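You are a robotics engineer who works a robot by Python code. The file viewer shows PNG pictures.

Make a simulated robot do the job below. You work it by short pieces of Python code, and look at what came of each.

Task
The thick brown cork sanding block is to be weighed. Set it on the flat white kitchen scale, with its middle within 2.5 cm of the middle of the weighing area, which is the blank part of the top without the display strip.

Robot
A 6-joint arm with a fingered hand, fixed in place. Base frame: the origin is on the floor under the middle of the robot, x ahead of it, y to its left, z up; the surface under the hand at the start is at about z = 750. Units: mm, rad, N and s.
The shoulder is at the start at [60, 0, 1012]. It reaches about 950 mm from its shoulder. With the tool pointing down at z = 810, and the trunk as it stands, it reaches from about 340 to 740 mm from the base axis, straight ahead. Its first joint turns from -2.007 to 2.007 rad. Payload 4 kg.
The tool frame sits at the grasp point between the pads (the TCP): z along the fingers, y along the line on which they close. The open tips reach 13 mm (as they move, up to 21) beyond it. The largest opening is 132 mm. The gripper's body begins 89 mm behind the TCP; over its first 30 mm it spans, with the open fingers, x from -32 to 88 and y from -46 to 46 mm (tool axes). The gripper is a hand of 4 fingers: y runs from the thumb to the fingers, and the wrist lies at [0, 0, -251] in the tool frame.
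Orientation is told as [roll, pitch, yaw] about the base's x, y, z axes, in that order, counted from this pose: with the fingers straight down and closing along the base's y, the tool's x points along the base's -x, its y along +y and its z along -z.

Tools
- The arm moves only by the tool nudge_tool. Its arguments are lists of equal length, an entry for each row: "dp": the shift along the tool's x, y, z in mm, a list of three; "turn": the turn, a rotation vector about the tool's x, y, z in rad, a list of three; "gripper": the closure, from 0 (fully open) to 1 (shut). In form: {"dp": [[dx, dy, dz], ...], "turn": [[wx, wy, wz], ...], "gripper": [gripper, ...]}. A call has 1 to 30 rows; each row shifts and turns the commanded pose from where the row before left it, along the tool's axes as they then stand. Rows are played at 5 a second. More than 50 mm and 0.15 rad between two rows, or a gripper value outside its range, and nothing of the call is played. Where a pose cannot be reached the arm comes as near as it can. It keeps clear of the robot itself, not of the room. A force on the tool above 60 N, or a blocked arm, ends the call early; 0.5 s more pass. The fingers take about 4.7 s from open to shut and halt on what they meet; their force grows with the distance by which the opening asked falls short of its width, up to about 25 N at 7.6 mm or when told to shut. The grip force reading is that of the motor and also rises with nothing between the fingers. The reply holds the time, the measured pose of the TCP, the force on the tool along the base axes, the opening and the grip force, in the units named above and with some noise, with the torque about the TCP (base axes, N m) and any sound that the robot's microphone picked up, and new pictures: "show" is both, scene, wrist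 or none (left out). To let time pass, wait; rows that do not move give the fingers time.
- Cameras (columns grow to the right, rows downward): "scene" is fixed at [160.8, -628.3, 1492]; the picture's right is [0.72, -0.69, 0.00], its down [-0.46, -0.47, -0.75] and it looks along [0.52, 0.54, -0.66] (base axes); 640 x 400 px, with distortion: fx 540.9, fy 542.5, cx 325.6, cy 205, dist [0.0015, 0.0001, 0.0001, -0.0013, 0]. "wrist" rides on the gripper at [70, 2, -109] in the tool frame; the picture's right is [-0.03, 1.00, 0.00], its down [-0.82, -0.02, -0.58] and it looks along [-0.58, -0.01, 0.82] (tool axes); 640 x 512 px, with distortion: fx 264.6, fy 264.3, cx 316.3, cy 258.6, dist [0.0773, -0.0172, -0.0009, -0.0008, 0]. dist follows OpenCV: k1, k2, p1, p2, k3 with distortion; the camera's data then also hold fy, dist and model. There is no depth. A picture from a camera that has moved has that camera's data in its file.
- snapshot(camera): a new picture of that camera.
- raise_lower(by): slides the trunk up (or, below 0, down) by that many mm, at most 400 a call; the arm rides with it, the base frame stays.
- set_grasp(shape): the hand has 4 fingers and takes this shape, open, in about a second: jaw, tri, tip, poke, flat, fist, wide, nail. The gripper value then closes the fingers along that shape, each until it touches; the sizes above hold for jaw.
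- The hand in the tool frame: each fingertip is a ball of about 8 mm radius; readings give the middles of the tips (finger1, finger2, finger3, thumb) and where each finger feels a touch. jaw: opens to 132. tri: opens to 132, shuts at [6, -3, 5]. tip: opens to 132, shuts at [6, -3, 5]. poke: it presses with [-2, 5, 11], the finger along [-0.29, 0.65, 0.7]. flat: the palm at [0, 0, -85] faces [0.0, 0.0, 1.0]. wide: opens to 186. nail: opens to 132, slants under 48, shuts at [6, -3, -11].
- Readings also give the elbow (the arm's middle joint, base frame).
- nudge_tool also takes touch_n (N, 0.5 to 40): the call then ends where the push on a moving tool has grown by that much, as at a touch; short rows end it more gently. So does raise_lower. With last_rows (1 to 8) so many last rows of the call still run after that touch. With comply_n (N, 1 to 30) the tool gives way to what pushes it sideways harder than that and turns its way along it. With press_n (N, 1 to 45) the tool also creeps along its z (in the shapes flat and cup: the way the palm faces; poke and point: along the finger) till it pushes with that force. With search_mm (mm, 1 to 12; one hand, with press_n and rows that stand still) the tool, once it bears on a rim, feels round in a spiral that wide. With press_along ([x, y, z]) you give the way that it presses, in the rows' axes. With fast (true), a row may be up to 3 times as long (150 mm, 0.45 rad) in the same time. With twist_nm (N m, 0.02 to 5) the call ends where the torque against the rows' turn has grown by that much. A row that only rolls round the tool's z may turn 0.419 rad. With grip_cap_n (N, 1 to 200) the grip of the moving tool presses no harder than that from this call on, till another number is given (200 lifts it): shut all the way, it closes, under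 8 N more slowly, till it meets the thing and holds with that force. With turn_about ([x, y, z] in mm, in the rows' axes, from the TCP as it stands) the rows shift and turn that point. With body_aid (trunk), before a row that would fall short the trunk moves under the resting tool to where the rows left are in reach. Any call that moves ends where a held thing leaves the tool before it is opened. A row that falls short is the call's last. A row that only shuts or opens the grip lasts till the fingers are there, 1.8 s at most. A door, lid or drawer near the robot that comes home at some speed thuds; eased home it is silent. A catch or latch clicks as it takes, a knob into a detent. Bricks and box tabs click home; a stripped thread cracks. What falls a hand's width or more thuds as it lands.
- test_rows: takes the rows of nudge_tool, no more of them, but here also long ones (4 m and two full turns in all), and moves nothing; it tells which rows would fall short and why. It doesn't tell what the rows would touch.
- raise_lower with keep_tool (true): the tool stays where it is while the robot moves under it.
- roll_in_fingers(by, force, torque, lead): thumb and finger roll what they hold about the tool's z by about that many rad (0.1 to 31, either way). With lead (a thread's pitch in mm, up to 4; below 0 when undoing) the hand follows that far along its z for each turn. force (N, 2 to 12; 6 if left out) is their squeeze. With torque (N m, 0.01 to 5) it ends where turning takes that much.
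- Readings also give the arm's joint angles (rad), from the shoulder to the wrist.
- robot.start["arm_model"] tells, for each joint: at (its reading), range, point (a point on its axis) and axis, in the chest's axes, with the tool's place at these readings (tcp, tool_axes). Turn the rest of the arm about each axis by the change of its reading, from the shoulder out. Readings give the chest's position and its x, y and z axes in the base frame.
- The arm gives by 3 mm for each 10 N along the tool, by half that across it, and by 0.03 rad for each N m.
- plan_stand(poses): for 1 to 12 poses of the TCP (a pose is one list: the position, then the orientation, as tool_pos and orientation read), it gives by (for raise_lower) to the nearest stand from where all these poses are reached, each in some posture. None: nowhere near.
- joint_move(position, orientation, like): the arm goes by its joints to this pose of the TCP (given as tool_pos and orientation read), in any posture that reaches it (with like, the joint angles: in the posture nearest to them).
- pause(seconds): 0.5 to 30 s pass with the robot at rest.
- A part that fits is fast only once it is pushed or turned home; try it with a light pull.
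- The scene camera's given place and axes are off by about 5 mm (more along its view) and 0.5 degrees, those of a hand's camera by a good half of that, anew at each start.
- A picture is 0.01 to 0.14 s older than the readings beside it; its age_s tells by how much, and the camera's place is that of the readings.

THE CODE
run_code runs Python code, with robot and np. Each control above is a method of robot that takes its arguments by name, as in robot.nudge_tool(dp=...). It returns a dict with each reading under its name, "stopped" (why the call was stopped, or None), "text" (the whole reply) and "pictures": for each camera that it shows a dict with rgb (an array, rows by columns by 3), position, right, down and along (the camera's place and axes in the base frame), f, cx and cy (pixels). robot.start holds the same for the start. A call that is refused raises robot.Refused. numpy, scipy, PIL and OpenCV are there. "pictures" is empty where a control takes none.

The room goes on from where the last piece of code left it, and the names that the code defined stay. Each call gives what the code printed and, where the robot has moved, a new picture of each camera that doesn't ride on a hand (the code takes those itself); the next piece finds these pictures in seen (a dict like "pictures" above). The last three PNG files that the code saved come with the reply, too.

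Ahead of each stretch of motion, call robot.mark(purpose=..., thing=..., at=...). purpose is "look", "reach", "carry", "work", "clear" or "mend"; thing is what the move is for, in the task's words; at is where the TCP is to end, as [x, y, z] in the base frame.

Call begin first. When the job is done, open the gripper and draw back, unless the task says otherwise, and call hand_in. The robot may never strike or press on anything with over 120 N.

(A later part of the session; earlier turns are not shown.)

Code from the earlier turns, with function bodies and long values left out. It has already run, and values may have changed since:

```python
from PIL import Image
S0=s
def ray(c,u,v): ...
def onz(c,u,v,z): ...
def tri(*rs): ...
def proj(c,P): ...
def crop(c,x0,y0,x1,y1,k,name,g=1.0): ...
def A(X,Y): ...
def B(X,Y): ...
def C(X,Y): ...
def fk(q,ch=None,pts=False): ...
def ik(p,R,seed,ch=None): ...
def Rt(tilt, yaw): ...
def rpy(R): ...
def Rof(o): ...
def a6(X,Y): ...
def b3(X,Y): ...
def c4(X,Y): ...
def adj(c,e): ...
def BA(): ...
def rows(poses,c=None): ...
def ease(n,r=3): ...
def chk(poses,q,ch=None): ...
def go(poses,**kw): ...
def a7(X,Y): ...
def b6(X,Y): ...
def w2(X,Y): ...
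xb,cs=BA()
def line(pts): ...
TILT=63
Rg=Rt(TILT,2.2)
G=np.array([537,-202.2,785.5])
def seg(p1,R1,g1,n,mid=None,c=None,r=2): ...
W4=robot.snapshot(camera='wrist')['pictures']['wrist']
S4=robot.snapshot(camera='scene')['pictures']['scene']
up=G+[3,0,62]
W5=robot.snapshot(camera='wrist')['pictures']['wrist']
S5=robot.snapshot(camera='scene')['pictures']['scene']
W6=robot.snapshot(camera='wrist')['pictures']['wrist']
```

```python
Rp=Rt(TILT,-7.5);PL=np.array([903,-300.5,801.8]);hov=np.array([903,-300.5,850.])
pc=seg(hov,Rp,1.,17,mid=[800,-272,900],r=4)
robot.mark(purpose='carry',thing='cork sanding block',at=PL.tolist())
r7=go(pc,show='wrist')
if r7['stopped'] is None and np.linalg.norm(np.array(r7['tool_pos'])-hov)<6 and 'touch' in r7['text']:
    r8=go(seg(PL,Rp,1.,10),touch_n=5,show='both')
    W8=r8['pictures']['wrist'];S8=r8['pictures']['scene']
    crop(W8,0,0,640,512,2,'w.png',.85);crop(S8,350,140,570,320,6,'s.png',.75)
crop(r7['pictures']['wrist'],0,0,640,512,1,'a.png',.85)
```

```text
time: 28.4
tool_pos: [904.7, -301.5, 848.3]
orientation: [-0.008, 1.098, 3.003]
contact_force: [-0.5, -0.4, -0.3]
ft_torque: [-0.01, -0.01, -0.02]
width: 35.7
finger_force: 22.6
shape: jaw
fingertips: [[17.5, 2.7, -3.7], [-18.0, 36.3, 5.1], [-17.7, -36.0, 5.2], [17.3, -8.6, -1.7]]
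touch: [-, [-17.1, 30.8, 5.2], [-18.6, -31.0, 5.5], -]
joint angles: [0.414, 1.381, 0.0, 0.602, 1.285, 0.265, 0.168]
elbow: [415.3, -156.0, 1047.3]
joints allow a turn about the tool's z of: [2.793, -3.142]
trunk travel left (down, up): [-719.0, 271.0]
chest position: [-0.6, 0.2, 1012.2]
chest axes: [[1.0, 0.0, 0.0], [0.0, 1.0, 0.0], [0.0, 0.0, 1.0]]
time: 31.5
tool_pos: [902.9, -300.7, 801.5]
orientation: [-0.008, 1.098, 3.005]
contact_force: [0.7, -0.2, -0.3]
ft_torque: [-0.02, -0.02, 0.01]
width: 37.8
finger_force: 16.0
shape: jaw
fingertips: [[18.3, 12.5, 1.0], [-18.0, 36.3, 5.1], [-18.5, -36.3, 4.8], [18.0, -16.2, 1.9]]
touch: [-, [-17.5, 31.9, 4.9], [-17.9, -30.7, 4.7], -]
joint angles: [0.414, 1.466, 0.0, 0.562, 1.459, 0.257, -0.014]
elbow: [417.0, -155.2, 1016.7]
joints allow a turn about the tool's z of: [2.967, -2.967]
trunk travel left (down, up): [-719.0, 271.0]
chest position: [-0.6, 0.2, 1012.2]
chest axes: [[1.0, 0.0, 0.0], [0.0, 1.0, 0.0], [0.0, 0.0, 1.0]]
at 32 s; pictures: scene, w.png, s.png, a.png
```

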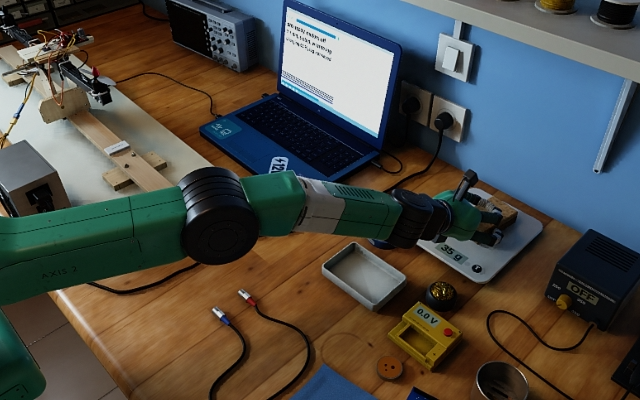

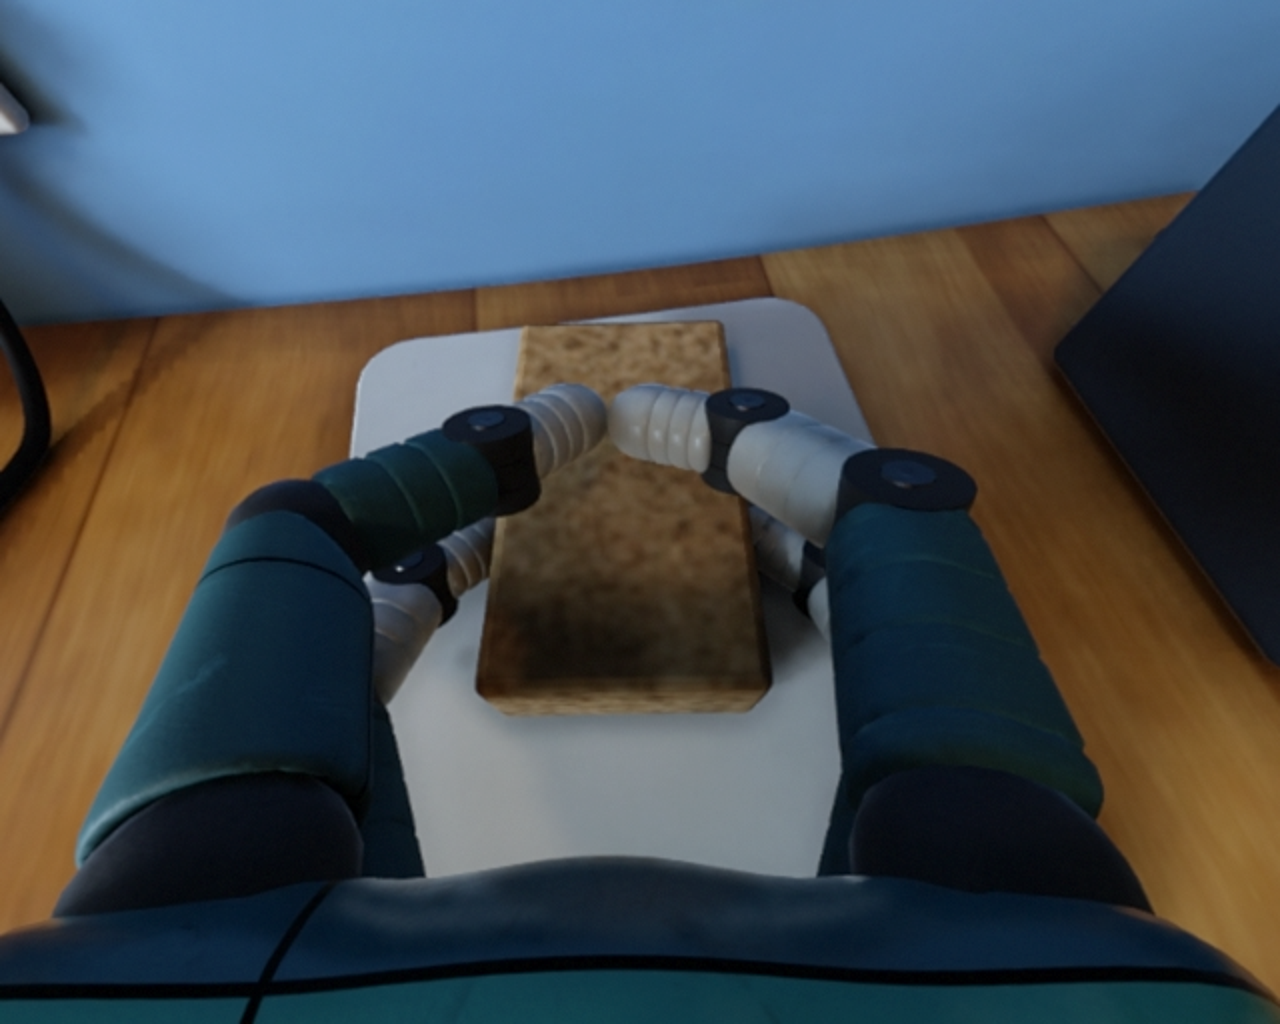

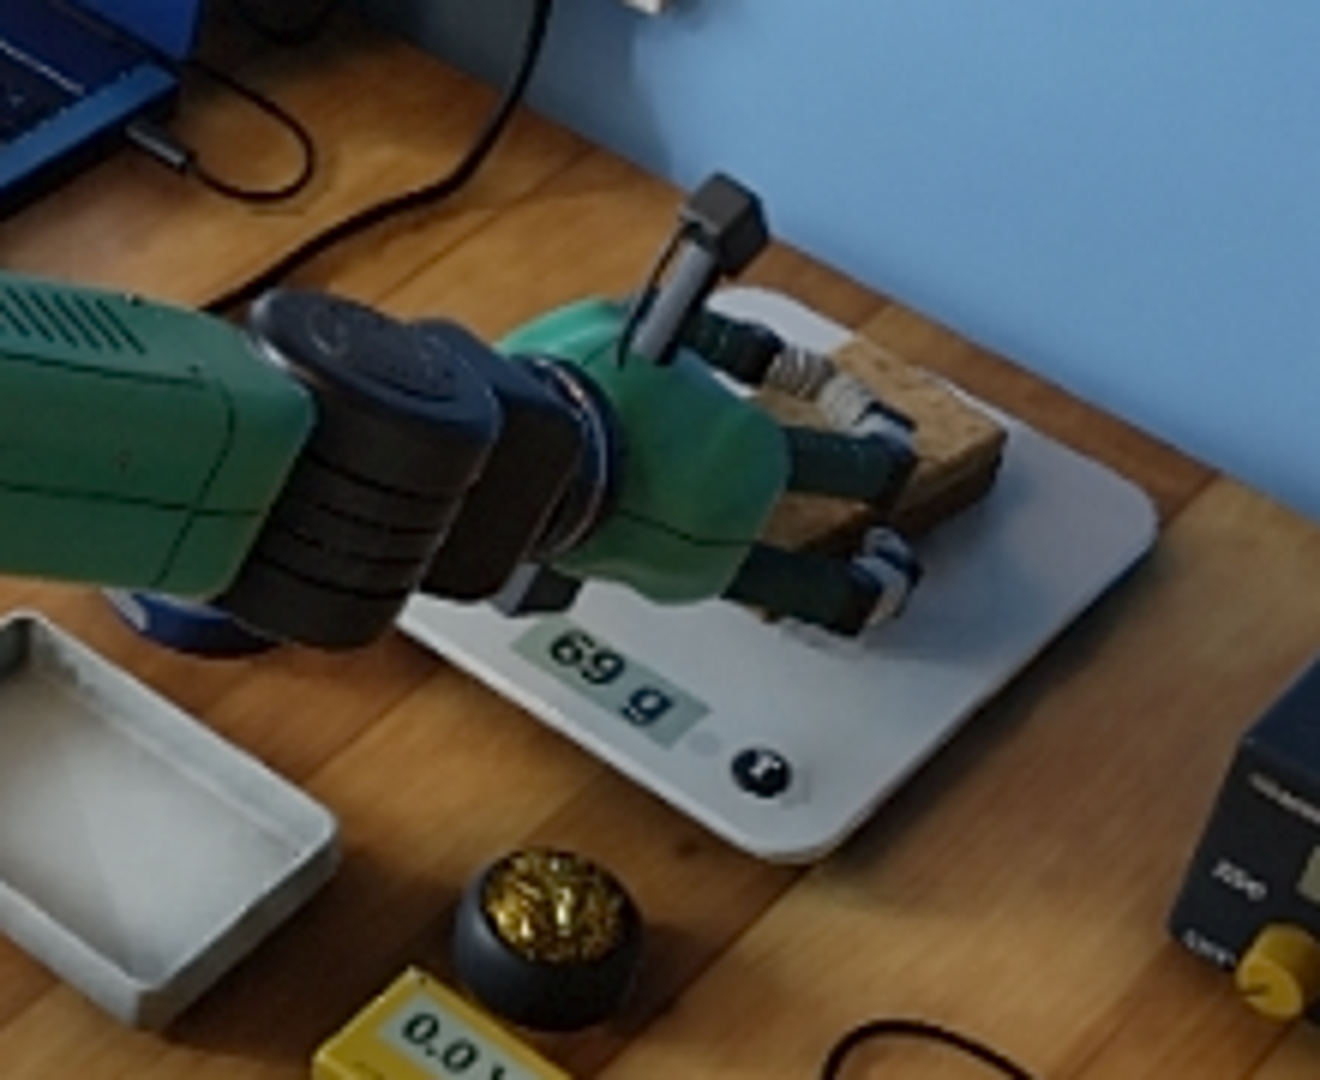

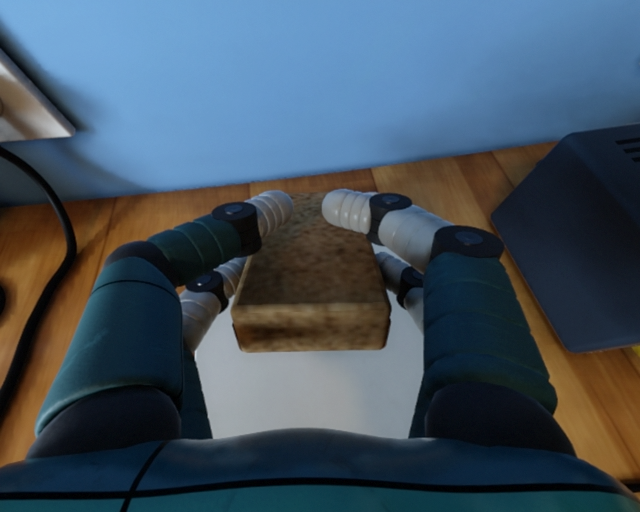

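```python
w8=adj(W8,xb[6:12])
cn=np.array([onz(w8,*w2(*p),796.5) for p in [(523,326),(721,321),(772,684),(477,689)]]);ctr=cn.mean(0);print(cn,ctr)
print([onz(w8,*w2(*p),766.7) for p in [(420,338),(760,298),(354,420),(860,410)]])
if np.linalg.norm(ctr[:2]-[911,-302])<10:
    away=np.array([740,-255,910.])
    robot.mark(purpose='clear',thing='cork sanding block',at=away.tolist())
    r9=go([(PL,Rp,.3)])
    ft=np.array(r9['fingertips'])
    if np.abs(ft[1:3,1]).min()>43:
        r10=go(seg(away,Rp,0.,12,mid=[870,-295,885],r=3))
W9=robot.snapshot(camera='wrist')['pictures']['wrist'];S9=robot.snapshot(camera='scene')['pictures']['scene']
crop(W9,0,0,640,512,2,'w.png',.85);crop(S9,400,180,555,295,10,'s.png',.75)
```

```text
[[ 966.3  -277.44  796.5 ]
 [ 958.8  -336.36  796.5 ]
 [ 853.79 -324.05  796.5 ]
 [ 861.81 -262.91  796.5 ]] [ 910.17 -300.19  796.5 ]
[array([ 998.94, -235.01,  766.7 ]), array([ 999.45, -364.27,  766.7 ]), array([ 963.71, -214.41,  766.7 ]), array([ 941.39, -383.94,  766.7 ])]
time: 34.0
tool_pos: [902.9, -300.6, 801.8]
orientation: [-0.008, 1.098, 3.003]
contact_force: [-0.5, 0.7, -0.8]
mean force: [-0.02, -0.02, -0.07]
ft_torque: [-0.01, 0.02, -0.02]
width: 93.9
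finger_force: 0.1
shape: jaw
fingertips: [[18.3, 54.9, 5.1], [-18.0, 54.0, 4.9], [-18.3, -54.9, 5.3], [17.8, -55.9, 6.7]]
joint angles: [0.414, 1.466, 0.0, 0.564, 1.457, 0.257, -0.01]
elbow: [417.0, -155.2, 1016.7]
joints allow a turn about the tool's z of: [2.967, -2.967]
trunk travel left (down, up): [-719.0, 271.0]
chest position: [-0.6, 0.2, 1012.2]
chest axes: [[1.0, 0.0, 0.0], [0.0, 1.0, 0.0], [0.0, 0.0, 1.0]]
time: 37.1
tool_pos: [739.7, -255.1, 909.9]
orientation: [-0.008, 1.098, 3.005]
contact_force: [-0.2, 0.0, 0.7]
ft_torque: [0.0, -0.03, 0.0]
width: 130.8
finger_force: 0.1
shape: jaw
fingertips: [[17.8, 74.0, 4.9], [-18.1, 74.1, 5.2], [-18.1, -74.8, 5.2], [17.8, -73.4, 4.8]]
joint angles: [0.461, 0.819, 0.0, 1.723, 2.553, 0.555, -1.208]
elbow: [339.6, -138.3, 1250.3]
joints allow a turn about the tool's z of: [4.189, -1.745]
trunk travel left (down, up): [-719.0, 271.0]
chest position: [-0.7, 0.2, 1012.2]
chest axes: [[1.0, 0.0, 0.0001], [0.0, 1.0, 0.0], [-0.0001, 0.0, 1.0]]
at 37 s; pictures: scene, w.png, s.png
```

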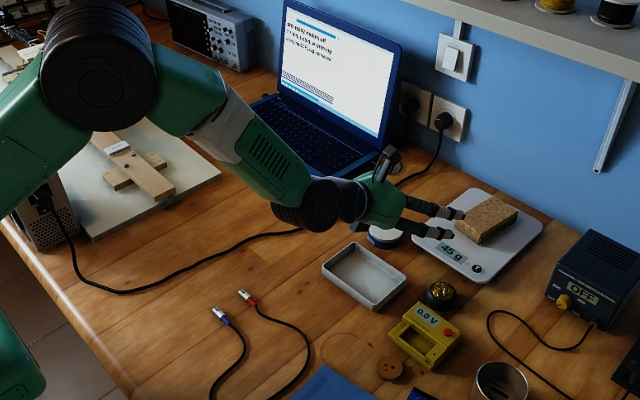

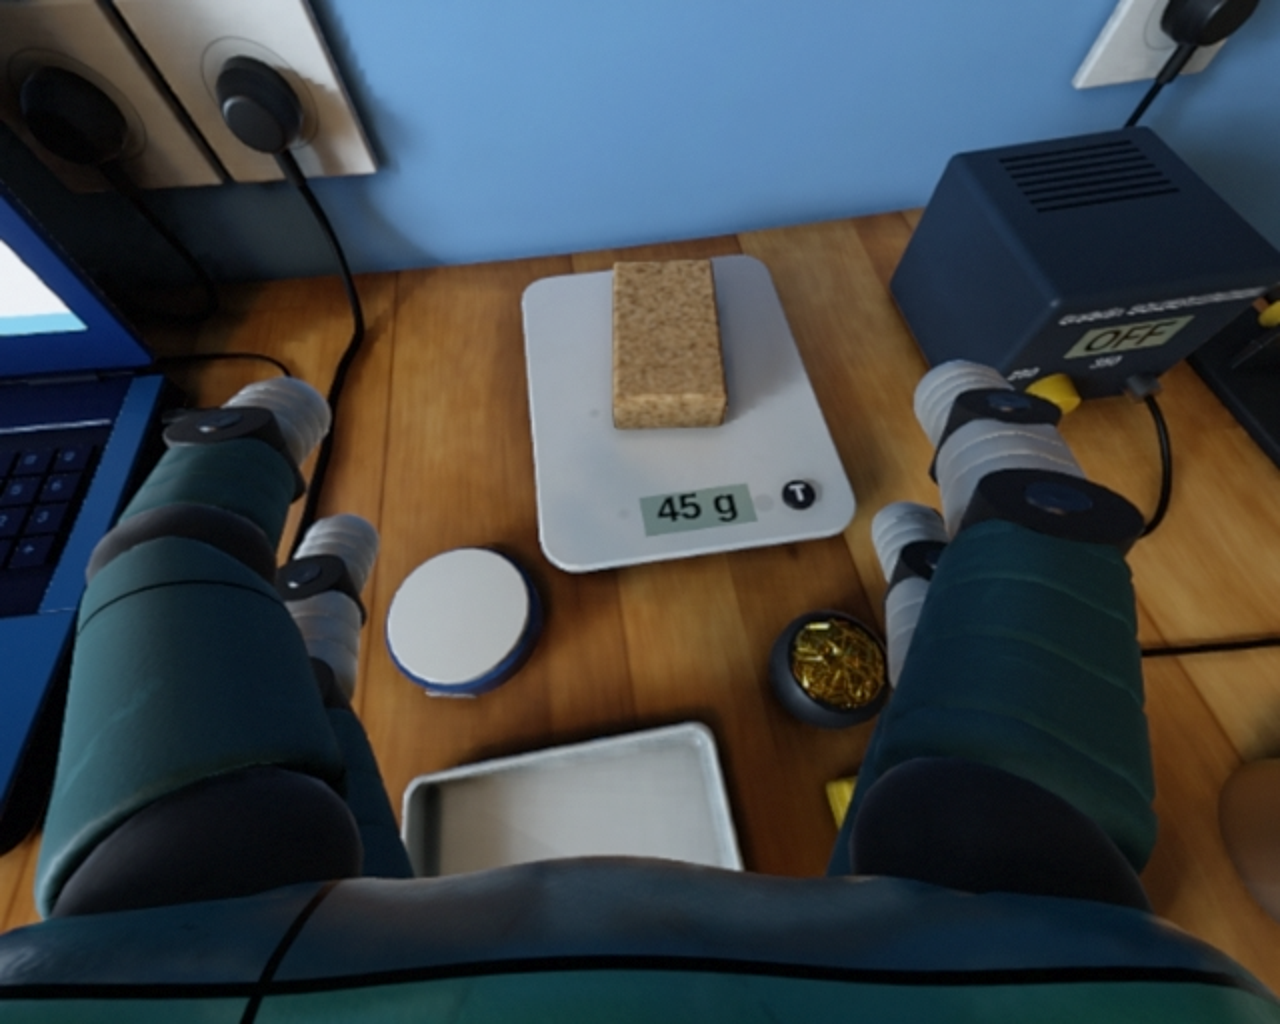

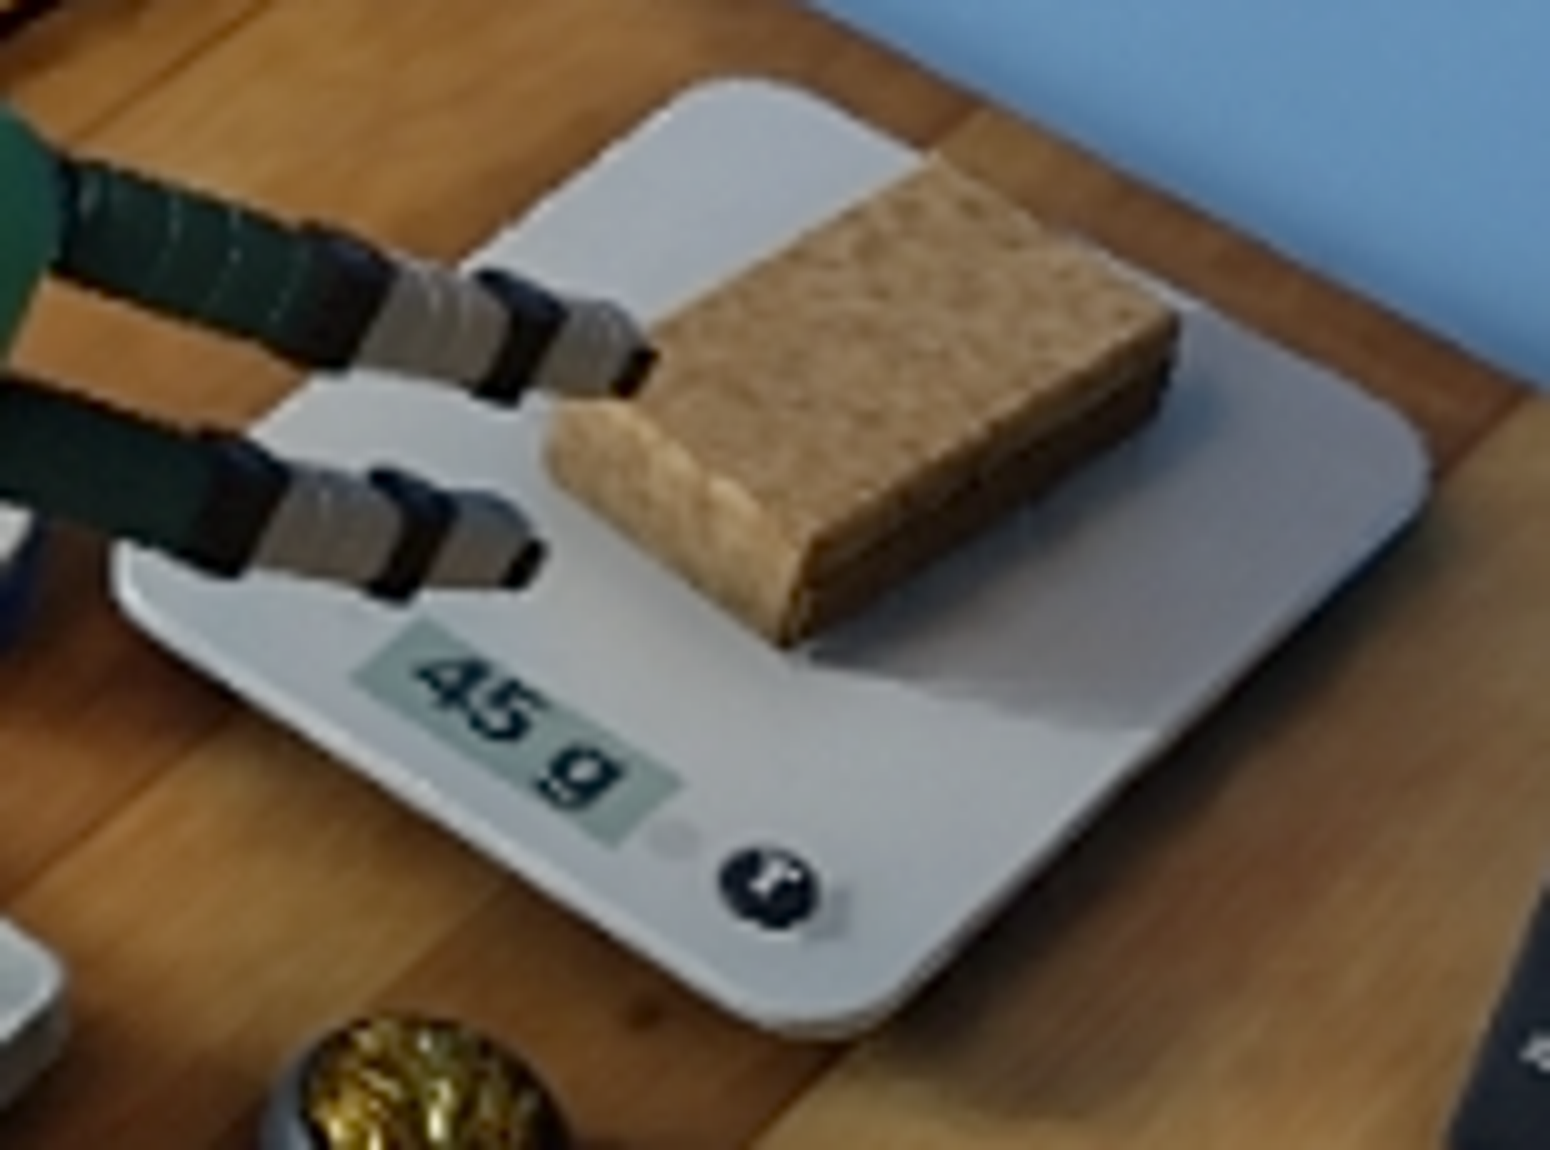

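```python
w9=adj(W9,xb[6:12])
cn=np.array([onz(w9,*w2(*p),796.5) for p in [(613,262),(711,259),(727,396),(612,398)]]);print(cn.mean(0))
print((onz(cs['S'],*C(935,152),796.5)+onz(cs['S'],*C(808,545),796.5))/2)
print([onz(w9,*w2(*p),766.7) for p in [(570,276),(530,420),(812,390),(695,491)]])
Image.fromarray(np.vstack([S0['rgb'],S9['rgb']])).resize((960,1200)).save('s.png')
```

```text
[ 913.52 -299.73  796.5 ]
[ 911.02 -302.79  796.5 ]
[array([1000.97, -248.38,  766.7 ]), array([ 880.7 , -213.56,  766.7 ]), array([ 876.18, -383.99,  766.7 ]), array([ 817.65, -301.1 ,  766.7 ])]
at 37 s; pictures: s.png
```

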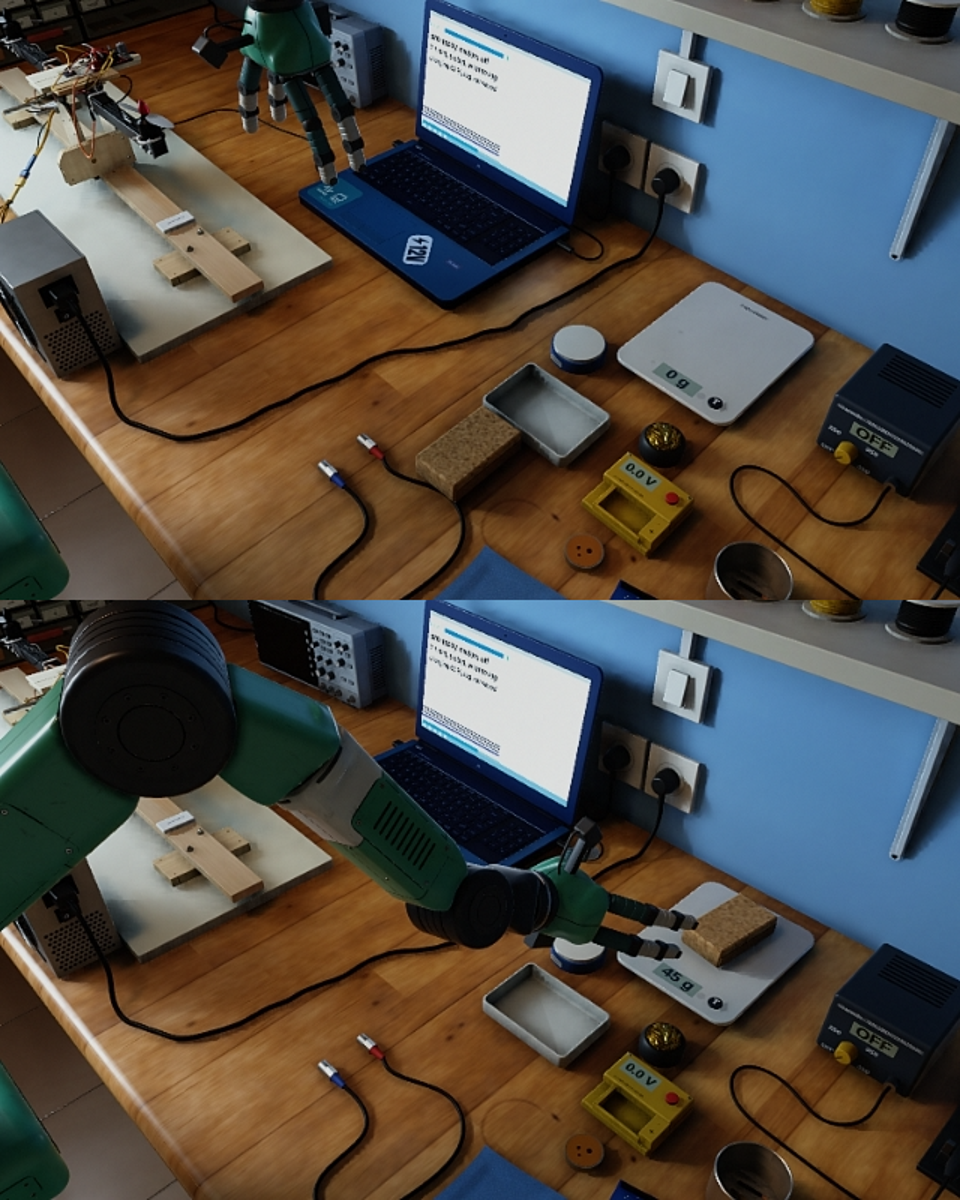

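Request:
hand_in()

```text
Handed in.
```

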